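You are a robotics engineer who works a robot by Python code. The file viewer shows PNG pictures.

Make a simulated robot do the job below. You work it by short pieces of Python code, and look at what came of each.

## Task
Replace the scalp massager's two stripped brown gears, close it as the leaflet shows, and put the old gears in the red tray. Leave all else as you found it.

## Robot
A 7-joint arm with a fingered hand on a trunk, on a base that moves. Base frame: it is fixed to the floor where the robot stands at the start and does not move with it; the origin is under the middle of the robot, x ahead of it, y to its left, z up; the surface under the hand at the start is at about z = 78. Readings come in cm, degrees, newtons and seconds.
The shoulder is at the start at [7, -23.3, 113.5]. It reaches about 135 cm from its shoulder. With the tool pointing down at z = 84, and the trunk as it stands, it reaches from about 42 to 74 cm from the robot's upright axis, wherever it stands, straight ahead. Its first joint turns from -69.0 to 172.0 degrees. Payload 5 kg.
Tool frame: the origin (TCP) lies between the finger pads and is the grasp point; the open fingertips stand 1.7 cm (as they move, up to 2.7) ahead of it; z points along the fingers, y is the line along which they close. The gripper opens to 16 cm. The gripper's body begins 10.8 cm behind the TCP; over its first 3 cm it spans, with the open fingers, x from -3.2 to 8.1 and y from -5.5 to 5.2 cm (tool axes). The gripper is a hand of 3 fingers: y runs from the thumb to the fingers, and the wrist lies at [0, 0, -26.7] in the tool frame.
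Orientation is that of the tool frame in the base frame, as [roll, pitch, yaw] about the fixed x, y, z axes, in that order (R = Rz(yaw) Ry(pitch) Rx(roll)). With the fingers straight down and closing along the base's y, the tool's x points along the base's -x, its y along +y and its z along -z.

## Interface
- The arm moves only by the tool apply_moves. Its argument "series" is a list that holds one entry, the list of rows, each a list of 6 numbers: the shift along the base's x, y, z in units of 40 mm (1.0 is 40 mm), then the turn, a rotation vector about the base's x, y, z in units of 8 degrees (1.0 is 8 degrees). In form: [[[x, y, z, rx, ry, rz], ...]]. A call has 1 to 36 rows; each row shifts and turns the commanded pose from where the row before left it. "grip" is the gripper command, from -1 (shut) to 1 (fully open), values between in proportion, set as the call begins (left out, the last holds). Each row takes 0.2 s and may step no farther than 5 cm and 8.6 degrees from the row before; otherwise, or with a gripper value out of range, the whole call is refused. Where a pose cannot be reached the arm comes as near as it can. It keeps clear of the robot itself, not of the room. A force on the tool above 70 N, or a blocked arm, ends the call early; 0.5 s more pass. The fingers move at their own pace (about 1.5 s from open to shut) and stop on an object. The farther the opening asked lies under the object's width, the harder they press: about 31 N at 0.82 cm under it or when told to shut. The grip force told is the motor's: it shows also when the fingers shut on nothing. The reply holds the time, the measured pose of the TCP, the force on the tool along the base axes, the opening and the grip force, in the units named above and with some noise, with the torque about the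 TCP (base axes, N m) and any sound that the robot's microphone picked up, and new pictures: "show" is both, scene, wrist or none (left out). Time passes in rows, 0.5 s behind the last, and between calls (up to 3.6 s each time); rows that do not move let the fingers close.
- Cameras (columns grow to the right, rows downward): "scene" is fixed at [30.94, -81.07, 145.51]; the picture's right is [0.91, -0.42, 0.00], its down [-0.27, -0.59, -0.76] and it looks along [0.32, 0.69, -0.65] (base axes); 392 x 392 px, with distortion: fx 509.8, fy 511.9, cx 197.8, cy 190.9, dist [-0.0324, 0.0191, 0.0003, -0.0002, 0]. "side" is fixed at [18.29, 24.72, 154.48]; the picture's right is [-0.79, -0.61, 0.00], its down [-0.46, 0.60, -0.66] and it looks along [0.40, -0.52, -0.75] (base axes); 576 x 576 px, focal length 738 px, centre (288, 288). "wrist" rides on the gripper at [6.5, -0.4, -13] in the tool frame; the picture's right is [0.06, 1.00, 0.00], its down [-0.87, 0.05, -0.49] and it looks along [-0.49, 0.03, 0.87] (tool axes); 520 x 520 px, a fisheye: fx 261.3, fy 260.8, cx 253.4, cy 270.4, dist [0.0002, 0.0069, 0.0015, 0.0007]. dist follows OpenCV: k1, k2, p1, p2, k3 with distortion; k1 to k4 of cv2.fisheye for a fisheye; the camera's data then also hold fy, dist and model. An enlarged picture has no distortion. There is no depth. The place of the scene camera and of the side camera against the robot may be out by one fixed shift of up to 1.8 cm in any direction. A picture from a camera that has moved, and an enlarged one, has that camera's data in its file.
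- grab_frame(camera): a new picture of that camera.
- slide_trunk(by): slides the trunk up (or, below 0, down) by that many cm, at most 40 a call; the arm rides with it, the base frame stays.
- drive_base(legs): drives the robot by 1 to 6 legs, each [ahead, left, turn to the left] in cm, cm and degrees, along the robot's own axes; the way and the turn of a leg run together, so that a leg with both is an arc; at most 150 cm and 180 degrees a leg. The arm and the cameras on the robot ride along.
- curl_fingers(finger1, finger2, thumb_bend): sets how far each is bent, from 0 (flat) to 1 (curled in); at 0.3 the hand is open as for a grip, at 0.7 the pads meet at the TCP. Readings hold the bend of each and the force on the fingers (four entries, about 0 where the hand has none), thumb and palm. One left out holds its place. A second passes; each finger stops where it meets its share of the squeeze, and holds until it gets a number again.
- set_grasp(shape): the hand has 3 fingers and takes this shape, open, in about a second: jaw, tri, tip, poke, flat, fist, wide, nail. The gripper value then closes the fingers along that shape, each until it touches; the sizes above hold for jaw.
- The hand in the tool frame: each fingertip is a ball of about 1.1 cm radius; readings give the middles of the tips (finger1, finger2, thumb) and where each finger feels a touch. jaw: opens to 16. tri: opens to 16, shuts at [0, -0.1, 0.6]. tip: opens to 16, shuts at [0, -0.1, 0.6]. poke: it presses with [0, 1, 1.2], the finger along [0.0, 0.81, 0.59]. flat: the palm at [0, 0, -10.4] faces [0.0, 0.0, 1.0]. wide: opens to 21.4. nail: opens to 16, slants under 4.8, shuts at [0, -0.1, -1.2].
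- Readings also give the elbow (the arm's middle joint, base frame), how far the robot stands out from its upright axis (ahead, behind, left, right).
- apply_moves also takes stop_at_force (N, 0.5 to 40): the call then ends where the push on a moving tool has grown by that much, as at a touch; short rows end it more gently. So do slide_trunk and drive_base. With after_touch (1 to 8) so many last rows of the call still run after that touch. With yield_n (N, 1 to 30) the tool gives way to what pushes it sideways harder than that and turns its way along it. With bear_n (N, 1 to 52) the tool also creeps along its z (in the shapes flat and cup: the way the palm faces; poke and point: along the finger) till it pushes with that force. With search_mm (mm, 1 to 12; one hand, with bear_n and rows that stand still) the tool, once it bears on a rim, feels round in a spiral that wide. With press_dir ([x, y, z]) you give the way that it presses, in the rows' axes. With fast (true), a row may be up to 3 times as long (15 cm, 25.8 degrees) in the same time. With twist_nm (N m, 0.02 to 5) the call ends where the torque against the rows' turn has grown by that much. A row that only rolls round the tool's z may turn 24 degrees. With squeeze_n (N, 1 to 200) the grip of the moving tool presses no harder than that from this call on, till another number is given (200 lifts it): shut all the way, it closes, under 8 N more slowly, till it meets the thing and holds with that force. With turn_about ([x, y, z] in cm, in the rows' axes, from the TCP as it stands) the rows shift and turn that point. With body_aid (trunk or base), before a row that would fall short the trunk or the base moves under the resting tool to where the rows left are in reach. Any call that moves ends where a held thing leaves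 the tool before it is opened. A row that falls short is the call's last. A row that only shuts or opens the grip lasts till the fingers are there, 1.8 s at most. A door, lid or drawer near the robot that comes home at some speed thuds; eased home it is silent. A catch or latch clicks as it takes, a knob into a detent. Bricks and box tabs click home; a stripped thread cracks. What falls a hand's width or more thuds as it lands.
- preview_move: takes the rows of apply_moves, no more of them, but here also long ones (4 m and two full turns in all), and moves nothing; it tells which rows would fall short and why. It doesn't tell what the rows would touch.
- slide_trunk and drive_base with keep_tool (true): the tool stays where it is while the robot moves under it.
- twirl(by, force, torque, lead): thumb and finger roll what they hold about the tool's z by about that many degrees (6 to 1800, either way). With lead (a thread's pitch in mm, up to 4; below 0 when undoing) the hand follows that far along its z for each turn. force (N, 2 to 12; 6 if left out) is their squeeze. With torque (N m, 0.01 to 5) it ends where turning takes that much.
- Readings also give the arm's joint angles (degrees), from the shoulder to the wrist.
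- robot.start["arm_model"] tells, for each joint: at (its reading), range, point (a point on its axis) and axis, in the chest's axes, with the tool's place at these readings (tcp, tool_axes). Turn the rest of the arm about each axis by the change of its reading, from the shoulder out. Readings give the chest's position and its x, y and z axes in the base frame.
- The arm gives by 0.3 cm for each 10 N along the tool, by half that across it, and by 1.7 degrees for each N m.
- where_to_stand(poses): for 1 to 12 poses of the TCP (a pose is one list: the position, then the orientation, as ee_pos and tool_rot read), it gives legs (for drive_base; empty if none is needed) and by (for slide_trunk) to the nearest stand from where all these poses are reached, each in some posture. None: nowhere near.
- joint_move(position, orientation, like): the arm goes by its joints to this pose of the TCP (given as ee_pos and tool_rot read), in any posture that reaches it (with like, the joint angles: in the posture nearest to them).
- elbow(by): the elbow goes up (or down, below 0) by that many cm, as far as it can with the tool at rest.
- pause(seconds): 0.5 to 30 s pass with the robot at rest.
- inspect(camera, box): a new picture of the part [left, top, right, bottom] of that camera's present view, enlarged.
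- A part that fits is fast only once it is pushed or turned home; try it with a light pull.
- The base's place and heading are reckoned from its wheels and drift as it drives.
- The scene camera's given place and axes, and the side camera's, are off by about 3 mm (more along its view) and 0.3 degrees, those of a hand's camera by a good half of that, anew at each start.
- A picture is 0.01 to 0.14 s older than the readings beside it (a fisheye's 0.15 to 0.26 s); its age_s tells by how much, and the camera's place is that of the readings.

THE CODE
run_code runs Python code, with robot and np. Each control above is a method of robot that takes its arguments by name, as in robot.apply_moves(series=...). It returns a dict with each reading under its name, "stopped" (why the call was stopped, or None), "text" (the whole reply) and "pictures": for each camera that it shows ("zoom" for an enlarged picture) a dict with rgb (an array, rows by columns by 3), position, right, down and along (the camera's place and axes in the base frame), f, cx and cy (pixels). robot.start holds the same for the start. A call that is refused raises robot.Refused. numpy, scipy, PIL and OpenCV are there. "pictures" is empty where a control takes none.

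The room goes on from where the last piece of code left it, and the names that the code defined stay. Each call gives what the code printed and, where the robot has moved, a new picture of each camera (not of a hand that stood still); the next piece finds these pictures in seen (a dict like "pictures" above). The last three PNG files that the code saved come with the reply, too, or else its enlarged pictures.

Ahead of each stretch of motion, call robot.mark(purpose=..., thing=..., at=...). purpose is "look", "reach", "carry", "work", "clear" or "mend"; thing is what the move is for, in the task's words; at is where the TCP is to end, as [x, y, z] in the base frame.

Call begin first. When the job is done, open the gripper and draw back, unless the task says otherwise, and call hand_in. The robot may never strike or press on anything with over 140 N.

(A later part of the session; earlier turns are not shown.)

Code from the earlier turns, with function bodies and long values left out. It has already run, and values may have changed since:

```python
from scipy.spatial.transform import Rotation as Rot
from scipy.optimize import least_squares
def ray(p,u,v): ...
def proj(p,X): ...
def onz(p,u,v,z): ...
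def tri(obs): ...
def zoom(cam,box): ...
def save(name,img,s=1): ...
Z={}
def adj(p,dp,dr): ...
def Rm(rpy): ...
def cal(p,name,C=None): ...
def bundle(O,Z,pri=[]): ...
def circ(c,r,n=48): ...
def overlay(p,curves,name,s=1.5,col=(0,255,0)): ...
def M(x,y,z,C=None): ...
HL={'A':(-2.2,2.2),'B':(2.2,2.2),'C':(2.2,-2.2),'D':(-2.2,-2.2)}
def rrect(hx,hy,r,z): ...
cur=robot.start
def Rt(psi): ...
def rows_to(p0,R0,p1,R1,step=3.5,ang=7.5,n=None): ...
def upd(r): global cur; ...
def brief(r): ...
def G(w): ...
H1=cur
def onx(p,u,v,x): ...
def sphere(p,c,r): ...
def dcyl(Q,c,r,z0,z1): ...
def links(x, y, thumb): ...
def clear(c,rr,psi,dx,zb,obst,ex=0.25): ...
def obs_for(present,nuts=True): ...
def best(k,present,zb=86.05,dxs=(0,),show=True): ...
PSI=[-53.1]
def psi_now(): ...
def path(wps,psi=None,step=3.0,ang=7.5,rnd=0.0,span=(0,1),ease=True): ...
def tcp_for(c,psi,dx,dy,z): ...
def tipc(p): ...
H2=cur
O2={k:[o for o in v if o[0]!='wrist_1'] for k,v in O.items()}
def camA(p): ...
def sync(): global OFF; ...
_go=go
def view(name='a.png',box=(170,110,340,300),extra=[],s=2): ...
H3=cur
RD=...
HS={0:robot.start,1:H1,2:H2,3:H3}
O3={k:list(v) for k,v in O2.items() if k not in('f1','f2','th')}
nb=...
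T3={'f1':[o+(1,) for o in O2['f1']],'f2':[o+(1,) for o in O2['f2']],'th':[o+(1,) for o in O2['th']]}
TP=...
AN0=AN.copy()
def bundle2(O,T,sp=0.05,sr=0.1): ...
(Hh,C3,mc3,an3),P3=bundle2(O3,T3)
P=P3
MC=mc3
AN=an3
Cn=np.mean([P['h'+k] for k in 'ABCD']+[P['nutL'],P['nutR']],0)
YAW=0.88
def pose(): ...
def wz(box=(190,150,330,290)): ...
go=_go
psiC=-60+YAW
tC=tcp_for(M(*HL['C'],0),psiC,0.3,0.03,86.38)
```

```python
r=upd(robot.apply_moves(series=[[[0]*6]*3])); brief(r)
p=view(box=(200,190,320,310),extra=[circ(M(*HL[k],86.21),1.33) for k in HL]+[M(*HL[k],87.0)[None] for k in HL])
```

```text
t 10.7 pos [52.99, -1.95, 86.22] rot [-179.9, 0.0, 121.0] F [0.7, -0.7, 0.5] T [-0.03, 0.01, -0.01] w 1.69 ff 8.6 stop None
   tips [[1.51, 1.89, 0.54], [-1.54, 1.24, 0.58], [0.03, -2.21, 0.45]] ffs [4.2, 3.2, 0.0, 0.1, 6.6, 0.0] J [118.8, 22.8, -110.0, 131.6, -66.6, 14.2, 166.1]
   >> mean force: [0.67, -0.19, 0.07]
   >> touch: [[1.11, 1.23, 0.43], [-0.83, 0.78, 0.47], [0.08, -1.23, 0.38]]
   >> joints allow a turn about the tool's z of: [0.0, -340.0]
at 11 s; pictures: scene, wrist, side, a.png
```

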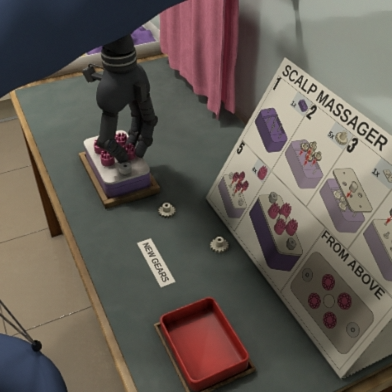

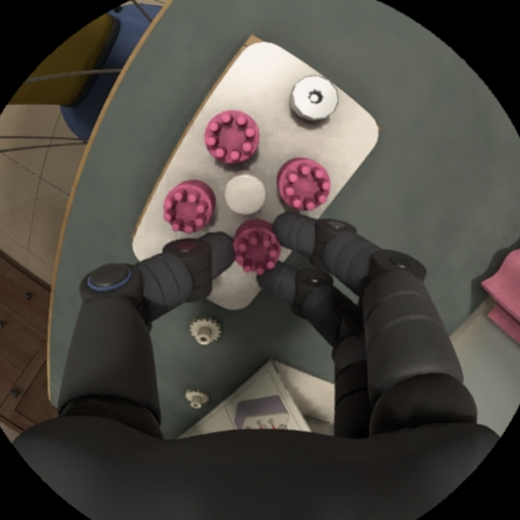

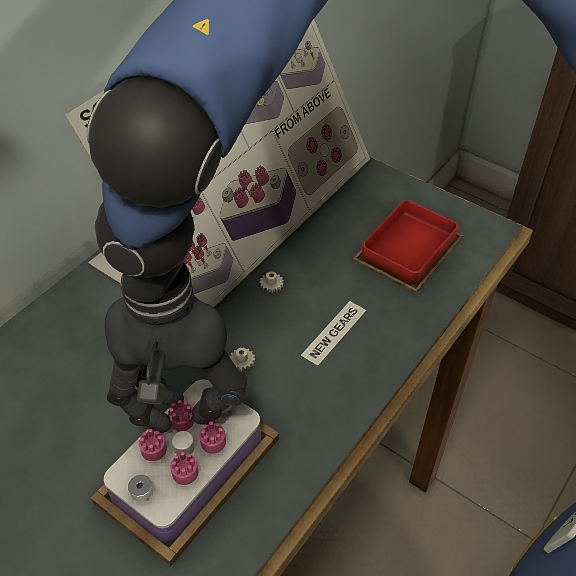

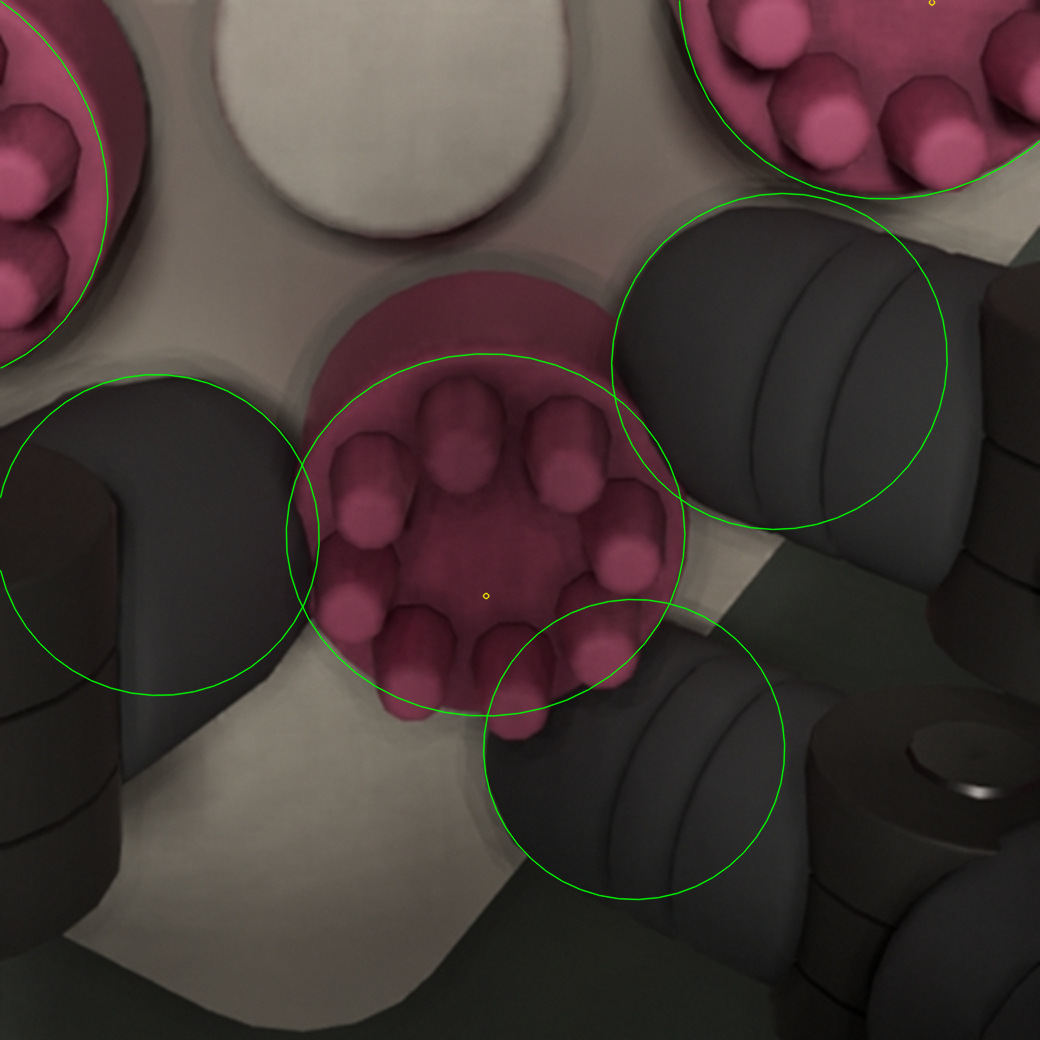

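```python
GR={'C':dict(cur)}
p0,_=pose()
robot.mark(purpose='work',thing='massage head',at=list(p0+[0,0,3.2]))
rows=[[0,0,0.25/4,0,0,0]]*4+[[0,0,0.55/4,0,0,0]]*4
r=upd(robot.apply_moves(series=[rows],stop_at_force=14)); brief(r)
q=cal(zoom('scene',[80,100,170,190]),'scene');save('b.png',q['rgb'],2.5)
q=cal(zoom('side',[100,350,260,510]),'side');save('c.png',q['rgb'],1.7)
```

```text
t 12.9 pos [53.12, -2.04, 89.74] rot [-179.9, 0.0, 121.0] F [0.0, -0.4, -3.7] T [-0.05, -0.02, -0.03] w 1.21 ff 12.2 stop None
   tips [[1.55, 1.55, 0.59], [-1.53, 0.56, 0.48], [0.0, -1.83, 0.38]] ffs [5.2, 2.4, 0.0, 0.0, 5.8, 0.0] J [121.6, 23.6, -108.3, 131.5, -67.3, 18.1, 165.9]
   >> touch: [[1.16, 1.11, 0.83], [-0.94, 0.2, 1.6], [0.16, -1.04, 0.81]]
   >> joints allow a turn about the tool's z of: [0.0, -340.0]
at 13 s; pictures: scene, wrist, side, b.png, c.png
```

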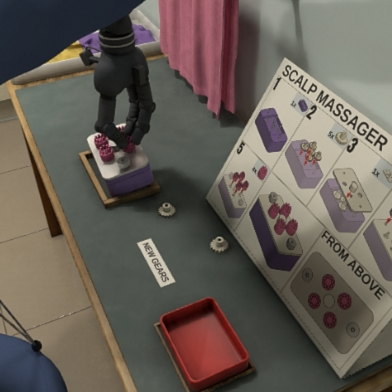

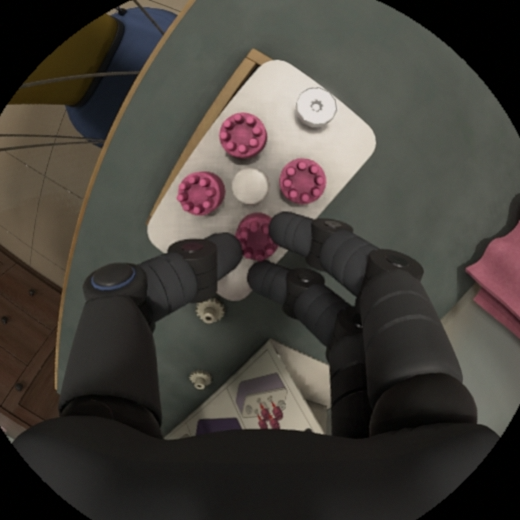

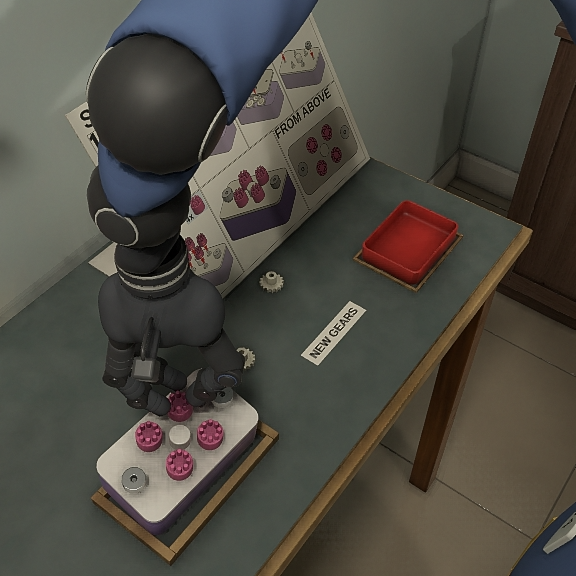

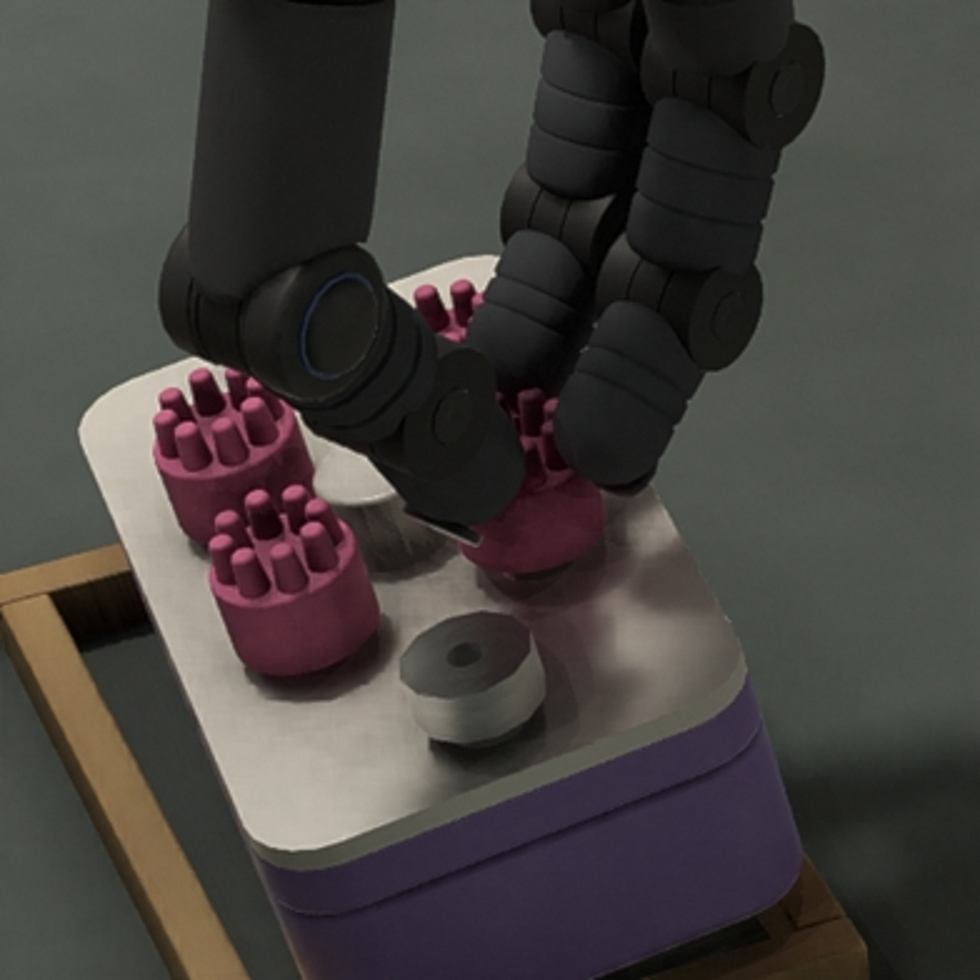

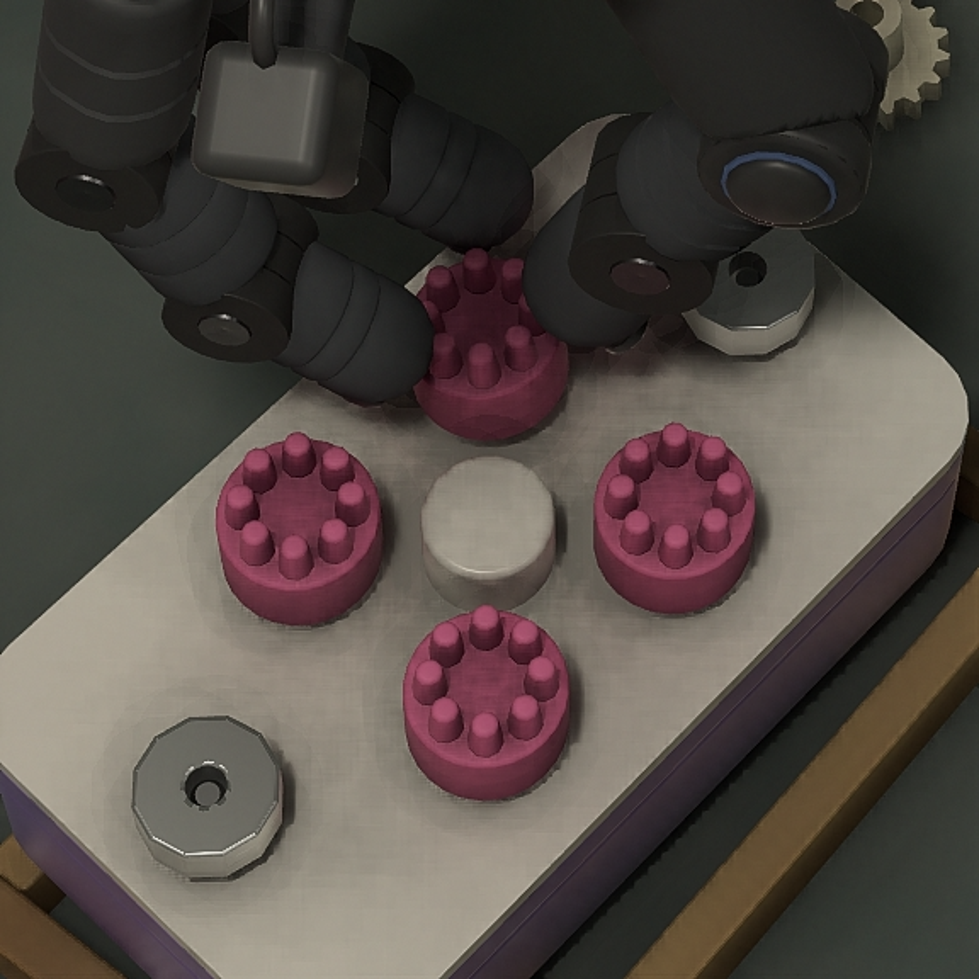

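```python
Qs=cal(zoom('side',[100,350,260,510]),'side');Qc=cal(zoom('scene',[80,100,170,190]),'scene')
ob=[('nutL',Qs,206/1.7,785/1.7),('nutR',Qs,747/1.7,270/1.7),('nutR',Qc,463/2.5,654/2.5),('knob',Qs,488/1.7,516/1.7),('hA',Qs,485/1.7,673/1.7),('hD',Qs,675.5/1.7,488/1.7),('hB',Qs,296/1.7,499/1.7),('hD',Qc,275/2.5,528/2.5),('hA',Qc,213/2.5,405/2.5)]
c0=M(0,0,79.2)
def tf(x,X): return Rot.from_rotvec(np.radians(x[3:])).apply(np.array(X)-c0)+c0+x[:3]
s=least_squares(lambda x:np.concatenate([proj(p,tf(x,P[k]))[0]-(u,v) for k,p,u,v in ob]),np.zeros(6)); print(s.x,s.fun)
xm=s.x
for sx,sy in[(1,1),(1,-1),(-1,-1),(-1,1)]: print(sx,sy,M(sx*4.2,sy*7.6,79.2),tf(xm,M(sx*4.2,sy*7.6,79.2)))
print('head C',tf(xm,P['hC']),P['hC'])
Fs=cal(Z['side_w'],'side')
print('frame outer top corners',[onz(Fs,u/2,v/2,80.4) for u,v in[(34,760),(491,1122),(1117,393)]])
Q2=cal(zoom('side',[85,366,285,566]),'side');Q3=cal(zoom('scene',[72,118,168,214]),'scene')
cv=[tf(xm,rrect(4.6,8.0,1.4,z)) for z in(84.21,79.2)]+[tf(xm,circ(M(*HL['C'],z),1.33)) for z in(86.21,84.66)]
overlay(Q2,cv,'a.png',1.8);overlay(Q3,cv,'b.png',2.6)
```

```text
[  1.338  -0.195   1.262  -2.349 -10.537  -3.875] [-0.475  1.659  0.395 -0.261  1.911  0.312  0.379  0.702 -0.335  0.519 -0.334 -0.005  1.048 -2.07  -1.602 -0.739  0.917 -0.23 ]
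1 1 [54.69   8.167 79.2  ] [56.494  7.689 80.949]
1 -1 [54.924 -7.031 79.2  ] [55.644 -7.476 81.516]
-1 -1 [46.525 -7.16  79.2  ] [47.397 -7.072 79.975]
-1 1 [46.291  8.038 79.2  ] [48.246  8.094 79.407]
head C [52.567 -1.628 88.622] [52.842 -1.665 87.013]
frame outer top corners [array([56.172,  9.638, 80.4  ]), array([44.827,  9.376, 80.4  ]), array([45.053, -8.592, 80.4  ])]
at 13 s; pictures: a.png, b.png
```

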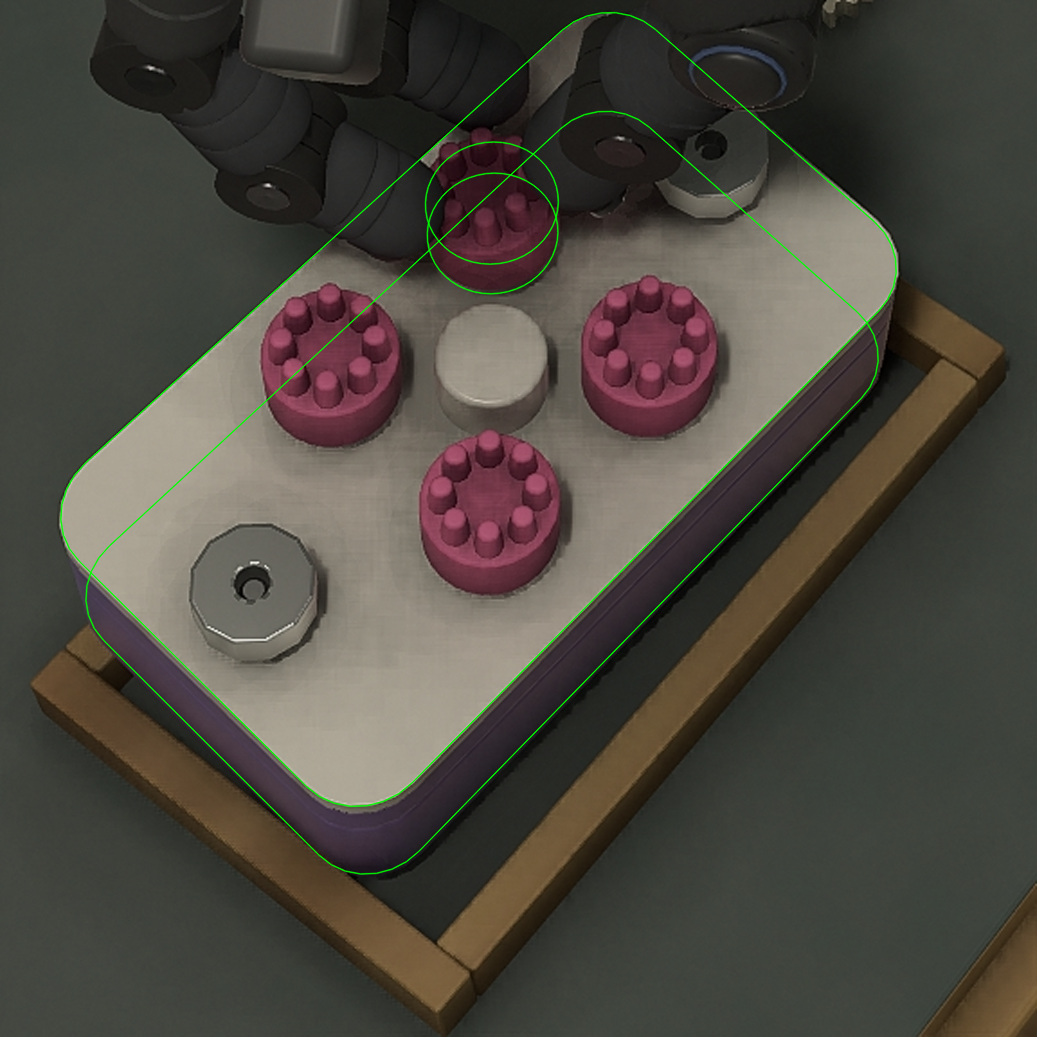

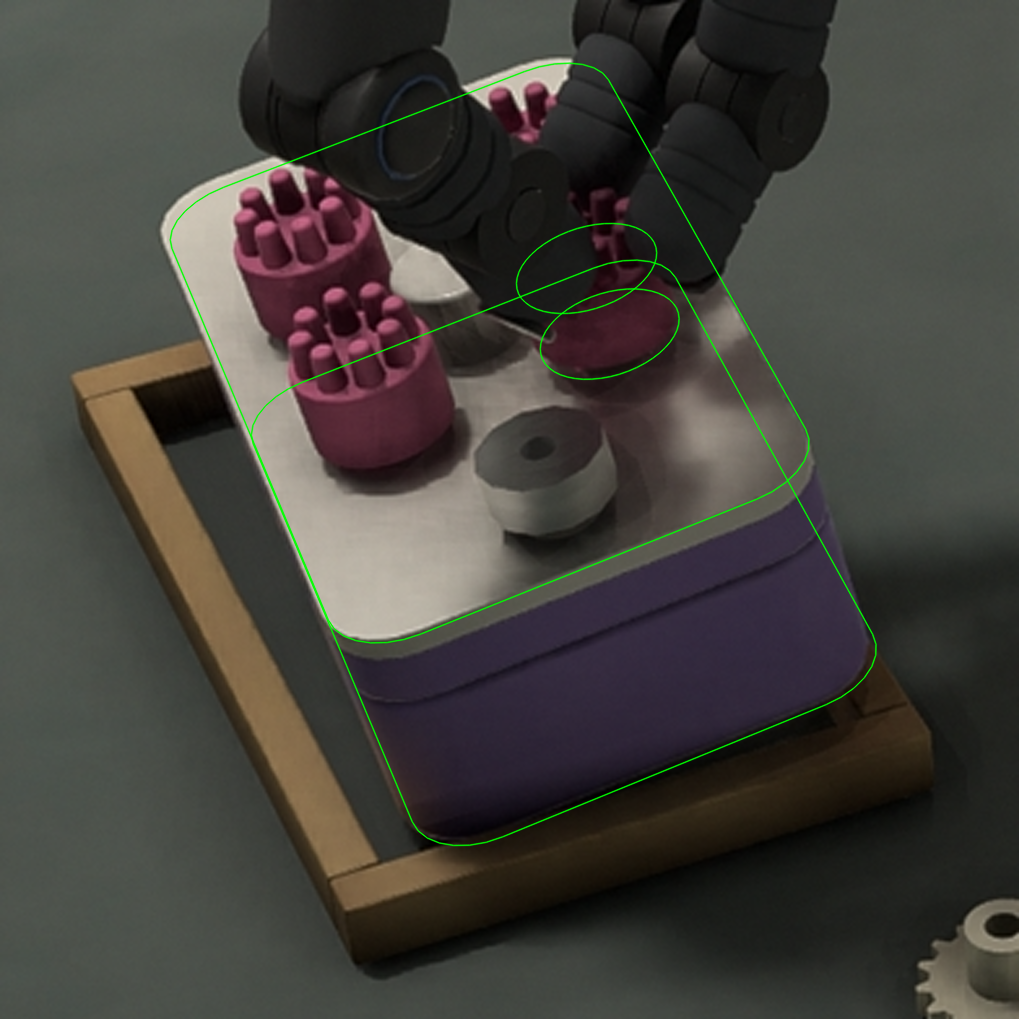

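```python
p0,_=pose()
robot.mark(purpose='mend',thing='scalp massager',at=list(p0+[0.15,0,-1.9]))
st=[(-.45,.09,-.08,1.3),(-.45,.09,-.08,1.3),(-.42,.08,-.1,1.3),(-.05,0,-.34,0),(.35,-.08,-.4,0),(.45,-.1,-.35,0),(.5,-.1,-.35,0),(.2,0,-.2,0),(0,0,0,0)]
rows=[[a/4,b/4,c/4,0,0,d/8] for a,b,c,d in st]
r=upd(robot.apply_moves(series=[rows],stop_at_force=9)); brief(r); PSI[0]=-55
def both(extra=None):
    Q2=cal(zoom('side',[85,366,285,566]),'side');Q3=cal(zoom('scene',[72,118,168,214]),'scene')
    cv=[rrect(4.6,8.0,1.4,z) for z in(84.21,)] if extra is None else extra
    overlay(Q2,cv,'b.png',1.8);overlay(Q3,cv,'c.png',2.6); return Q2,Q3
Q2,Q3=both()
```

```text
t 14.0 pos [52.39, -1.96, 89.79] rot [179.6, 0.1, 123.0] F [2.1, 1.0, -0.2] T [0.04, -0.04, -0.03] w 0.52 ff 11.9 stop stopped in row 4: the held thing left the tool; the commanded pose is now the measured one
   tips [[1.53, 1.04, 0.52], [-1.58, 0.28, 0.41], [0.0, -0.97, 0.2]] ffs [3.5, 4.4, 0.0, 0.1, 0.0, 0.0] J [121.7, 23.5, -107.7, 132.5, -67.3, 17.7, 165.0]
   >> touch: [[0.83, 0.99, 1.67], [-0.85, -0.17, 1.19], -]
   >> joints allow a turn about the tool's z of: [0.0, -340.0]
   >> stopped in row 4: the held thing left the tool; the commanded pose is now the measured one
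at 14 s; pictures: scene, wrist, side, b.png, c.png
```

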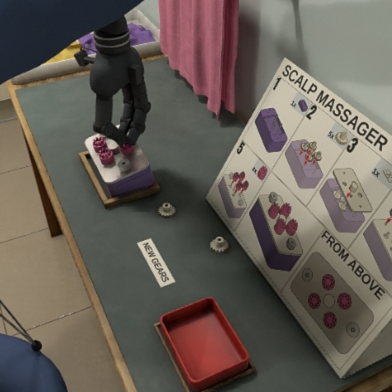

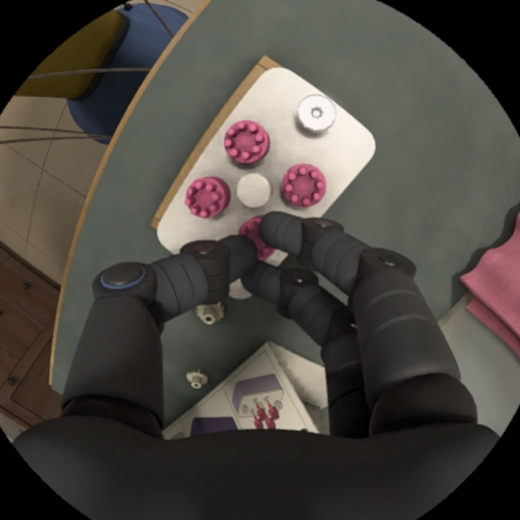

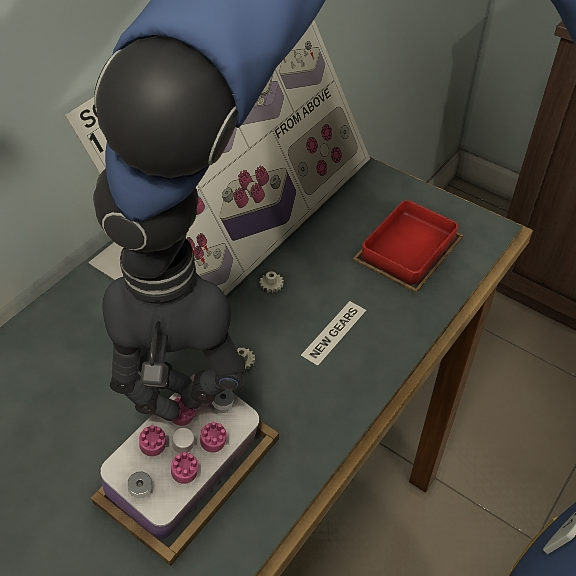

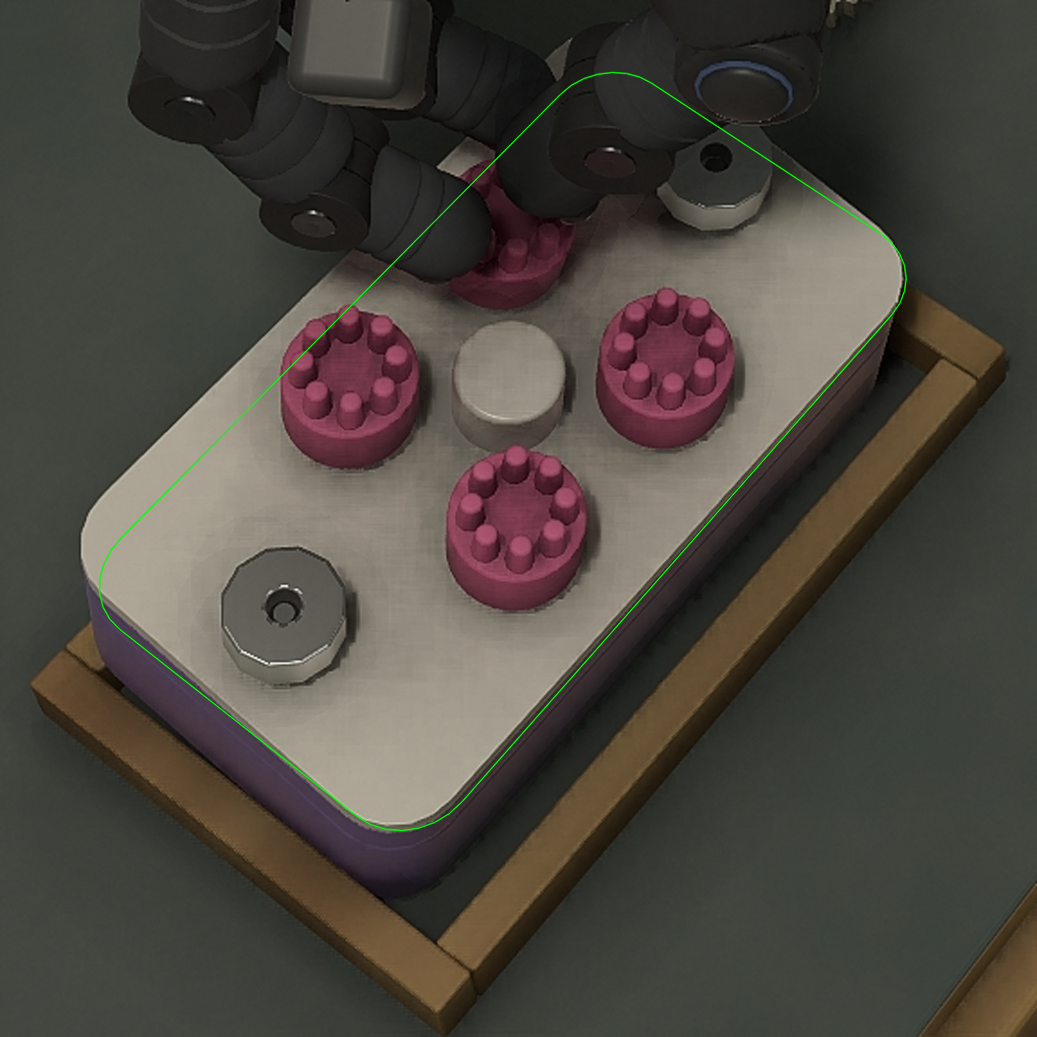

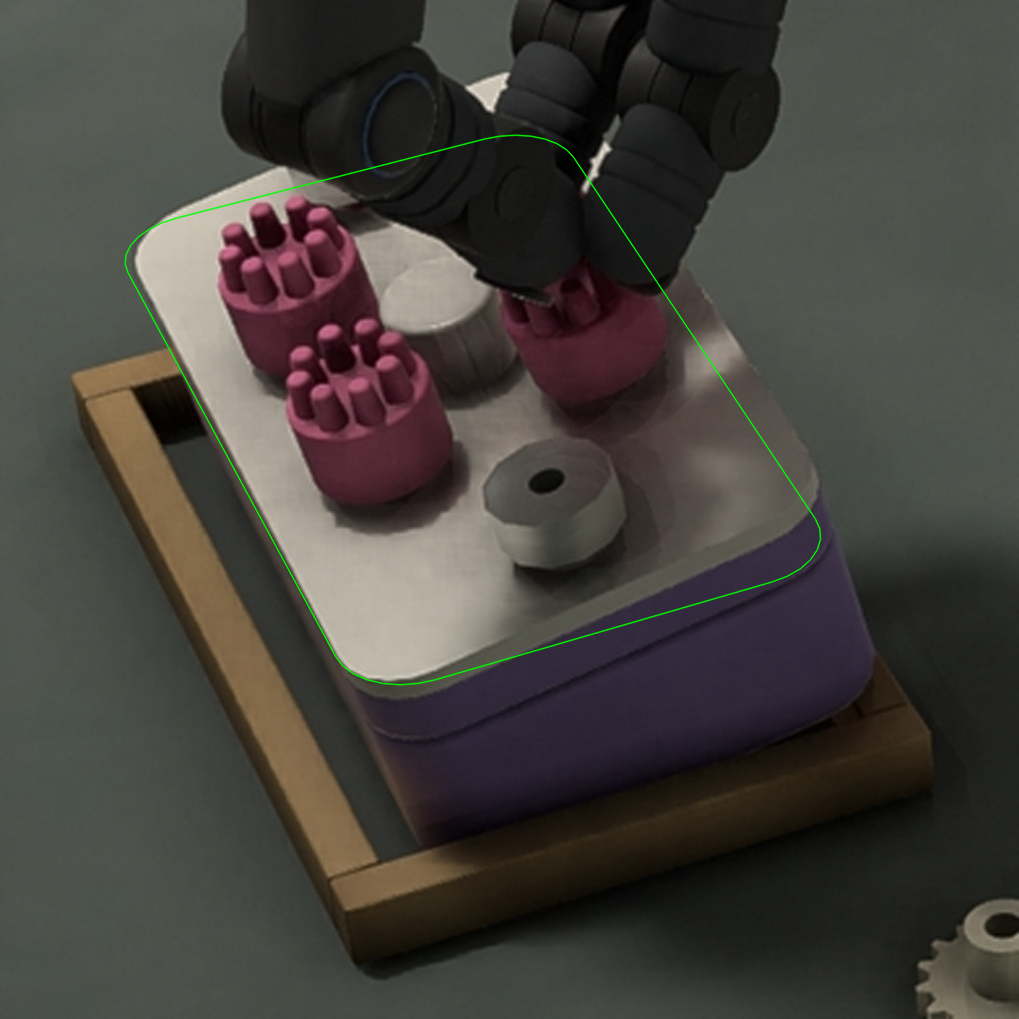

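```python
ob=[('nutL',Q2,284/1.8,606/1.8),('nutR',Q2,716/1.8,157/1.8),('nutR',Q3,546/2.6,481/2.6),('knob',Q2,509/1.8,371/1.8),('hA',Q2,517/1.8,502/1.8),('hD',Q2,668/1.8,341/1.8),('hB',Q2,349/1.8,360/1.8),('hD',Q3,349/2.6,358/2.6),('hA',Q3,277/2.6,233/2.6)]
s=least_squares(lambda x:np.concatenate([proj(p,tf(x,P[k]))[0]-(u,v) for k,p,u,v in ob]),np.zeros(6)); print(s.x,s.fun)
xm=s.x
for sx,sy in[(1,1),(1,-1),(-1,-1),(-1,1)]: print(sx,sy,tf(xm,M(sx*4.6,sy*6.6,79.2)),tf(xm,M(sx*3.2,sy*8,79.2)))
print('head C',tf(xm,P['hC']),P['hC'])
print('frame',tri([(Q2,442/1.8,1008/1.8),(Q3,72/2.6,376/2.6)]),tri([(Q2,1005/1.8,351/1.8),(Q3,347/2.6,913/2.6)]),tri([(Q2,437/1.8,944/1.8),(Q3,131/2.6,390/2.6)]),tri([(Q2,944/1.8,359/1.8),(Q3,379/2.6,862/2.6)]))
print(onz(Q3,932/2.6,743/2.6,80.4),onz(Q2,31/1.8,685/1.8,80.4),onz(Q2,103/1.8,669/1.8,80.4),onz(Q3,857/2.6,716/2.6,80.4))
cv=[tf(xm,rrect(4.6,8.0,1.4,z)) for z in(84.21,79.2)]+[tf(xm,circ(M(*HL[k],z),1.33)) for z in(86.21,84.66) for k in 'CD']
overlay(Q2,cv,'a.png',1.8);overlay(Q3,cv,'b.png',2.6)
```

```text
[  1.026  -0.059   0.783  -0.488 -10.507  -0.821] [-0.868  1.029 -0.157  0.381  0.919 -0.227  0.437  0.494 -0.244 -0.373  0.057 -0.499  0.841 -0.975 -1.183 -0.396  0.376  0.652]
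1 1 [56.156  7.052 80.756] [54.78   8.45  80.487]
1 -1 [56.157 -6.147 80.887] [54.781 -7.55  80.646]
-1 -1 [47.111 -6.164 79.21 ] [48.488 -7.562 79.48 ]
-1 1 [47.111  7.035 79.079] [48.487  8.438 79.32 ]
head C [52.374 -1.678 88.088] [52.842 -1.665 87.013]
frame (array([44.822,  9.369, 80.495]), [0.006, 0.006]) (array([45.092, -8.624, 80.439]), [0.007, 0.007]) (array([45.796,  8.498, 80.423]), [0.004, 0.004]) (array([46.002, -7.624, 80.517]), [0.013, 0.013])
[56.387 -8.607 80.4  ] [56.149  9.648 80.4  ] [55.237  8.504 80.4  ] [55.402 -7.282 80.4  ]
at 14 s; pictures: a.png, b.png
```

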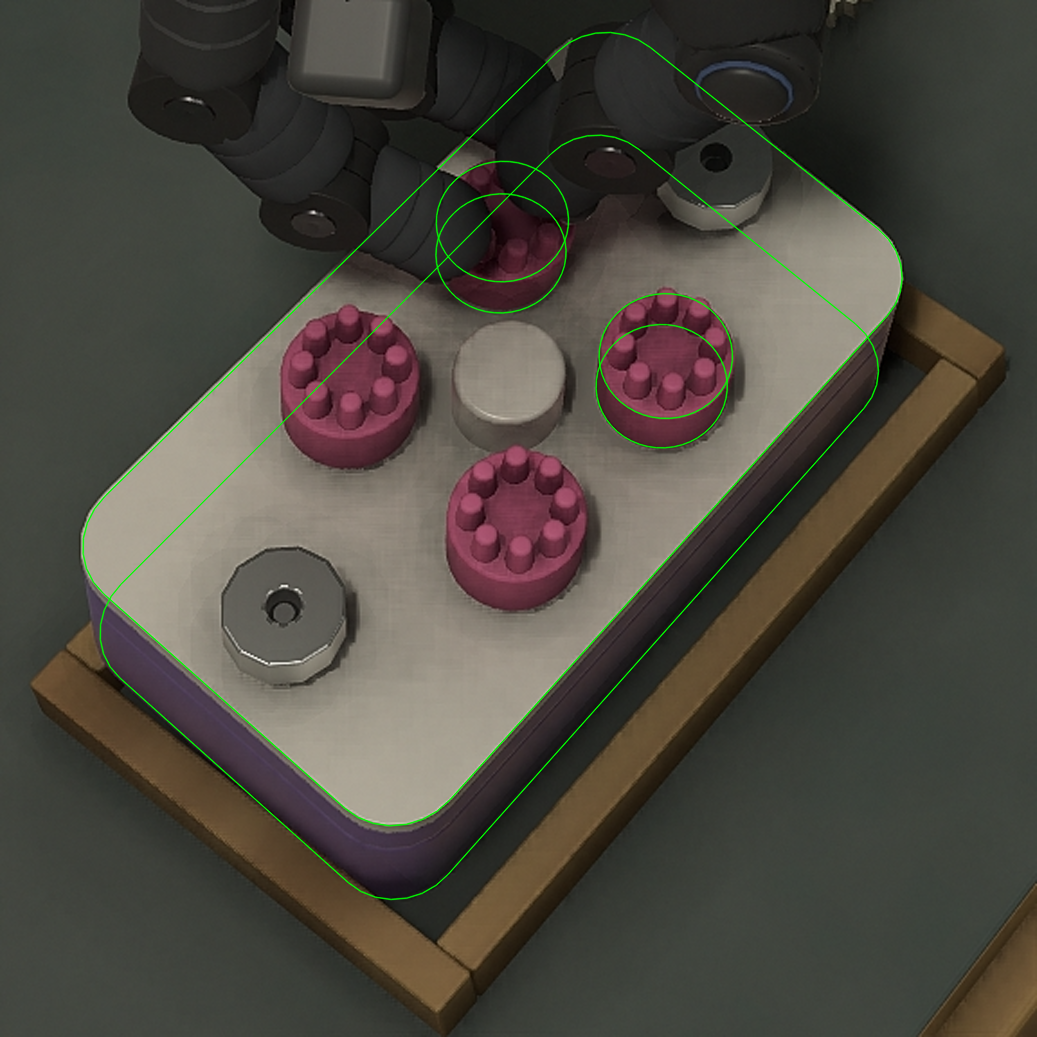

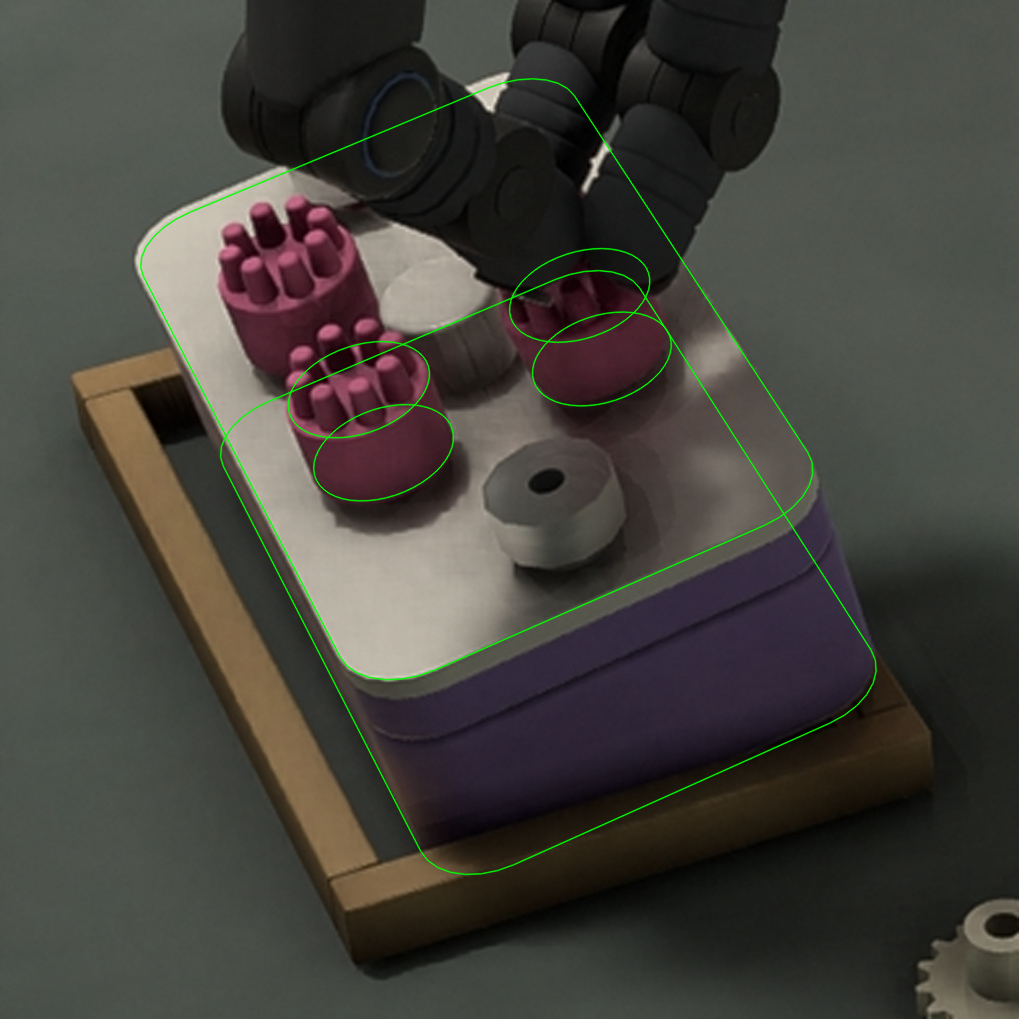

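```python
p0,_=pose(); PSI[0]=-57
robot.mark(purpose='mend',thing='scalp massager',at=[57.4,-1.1,82.55])
r=go([p0+[0,0,1.8],[59.4,-1.1,91.2],[59.4,-1.1,82.55]],1.0,w=1.6,step=1.8,rnd=1.5,span=(0.1,0.55),hold=1)
Q2,Q3=both()
q=cal(zoom('side',[150,380,215,445]),'side');save('a.png',q['rgb'],1.5)
```

```text
t 17.3 pos [59.32, -1.02, 82.39] rot [-179.7, 0.1, -179.2] F [-1.3, -0.2, -0.4] T [0.03, 0.01, 0.02] w 1.68 ff 0.1 stop None
   tips [[1.51, 1.85, 0.62], [-1.46, 1.75, 0.61], [-0.12, -2.0, 0.5]] ffs [0.0, 0.0, 0.0, 0.0, 0.0, 0.1] J [117.6, 20.2, -116.2, 123.2, -63.2, 12.9, 99.4]
   >> joints allow a turn about the tool's z of: [70.0, -270.0]
   err [-0.08  0.08 -0.16] -0.2
at 17 s; pictures: scene, wrist, side, b.png, c.png, a.png
```

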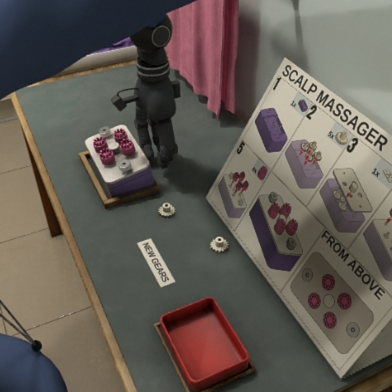

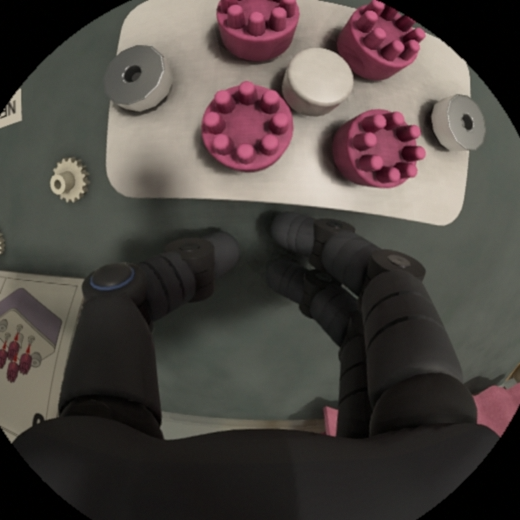

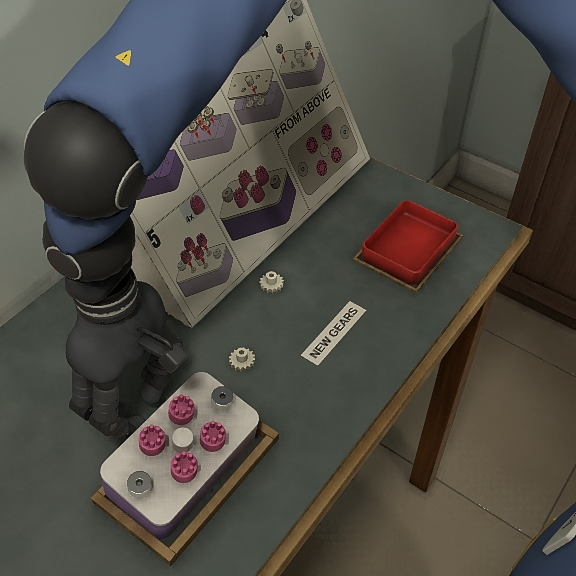

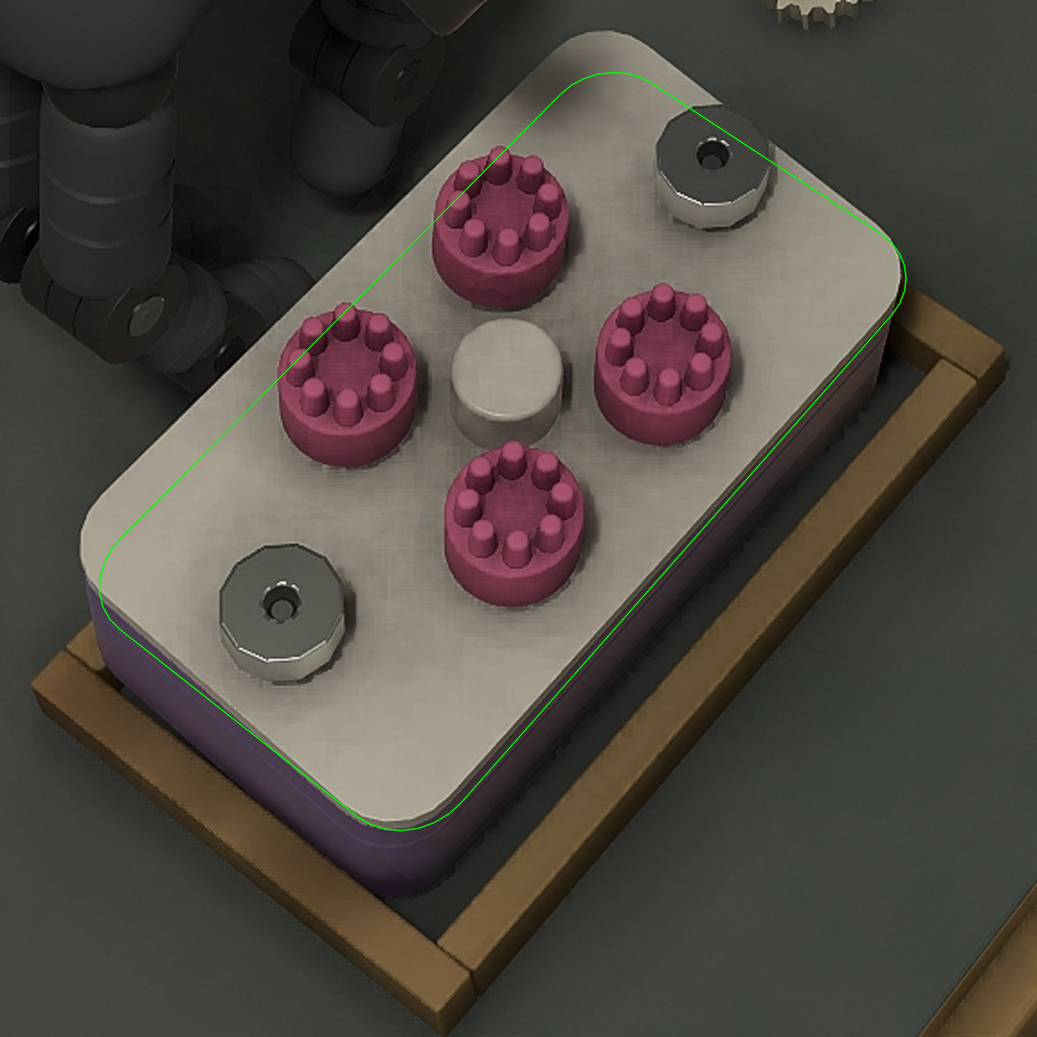

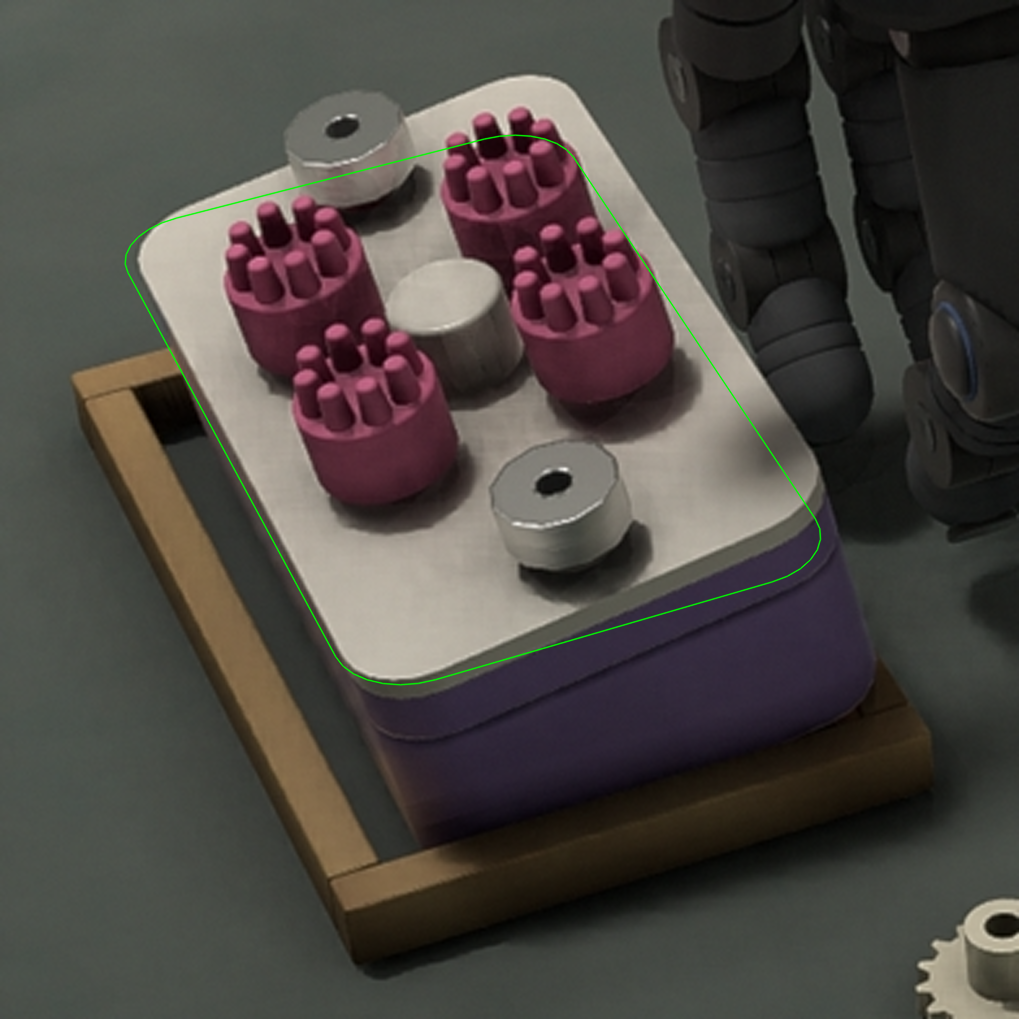

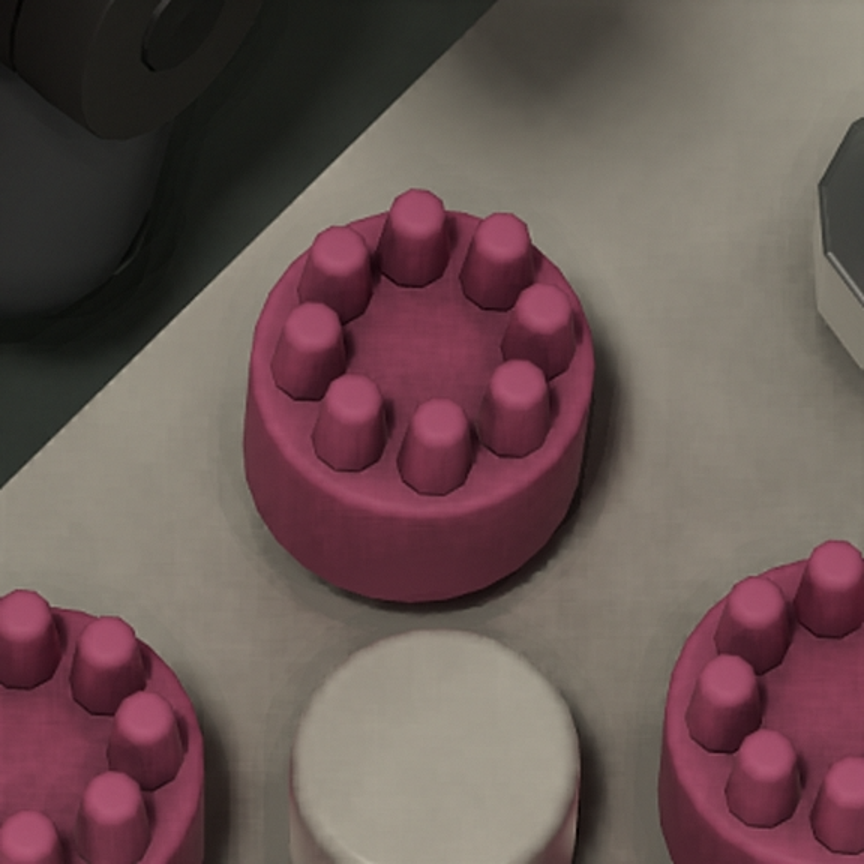

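```python
r=go([[58.8,-1.1,82.65],[57.35,-1.1,82.65]],1.0,step=0.3,ease=False,hold=1,stop_at_force=9)
Q2,Q3=both()
```

```text
t 19.2 pos [57.48, -1.06, 82.85] rot [179.9, -0.1, -179.0] F [6.0, 0.4, -0.5] T [-0.01, -0.07, -0.14] w 1.64 ff 0.1 stop None
   tips [[1.44, 1.88, 0.69], [-1.46, 1.75, 0.61], [-0.12, -2.0, 0.5]] ffs [5.4, 0.0, 0.0, 0.1, 0.0, 0.0] J [117.7, 20.7, -115.2, 125.7, -63.3, 12.6, 101.3]
   >> touch: [[2.37, 1.97, 0.82], -, -]
   >> joints allow a turn about the tool's z of: [70.0, -280.0]
   err [0.13 0.04 0.2 ] 0.0
at 19 s; pictures: scene, wrist, side, b.png, c.png
```

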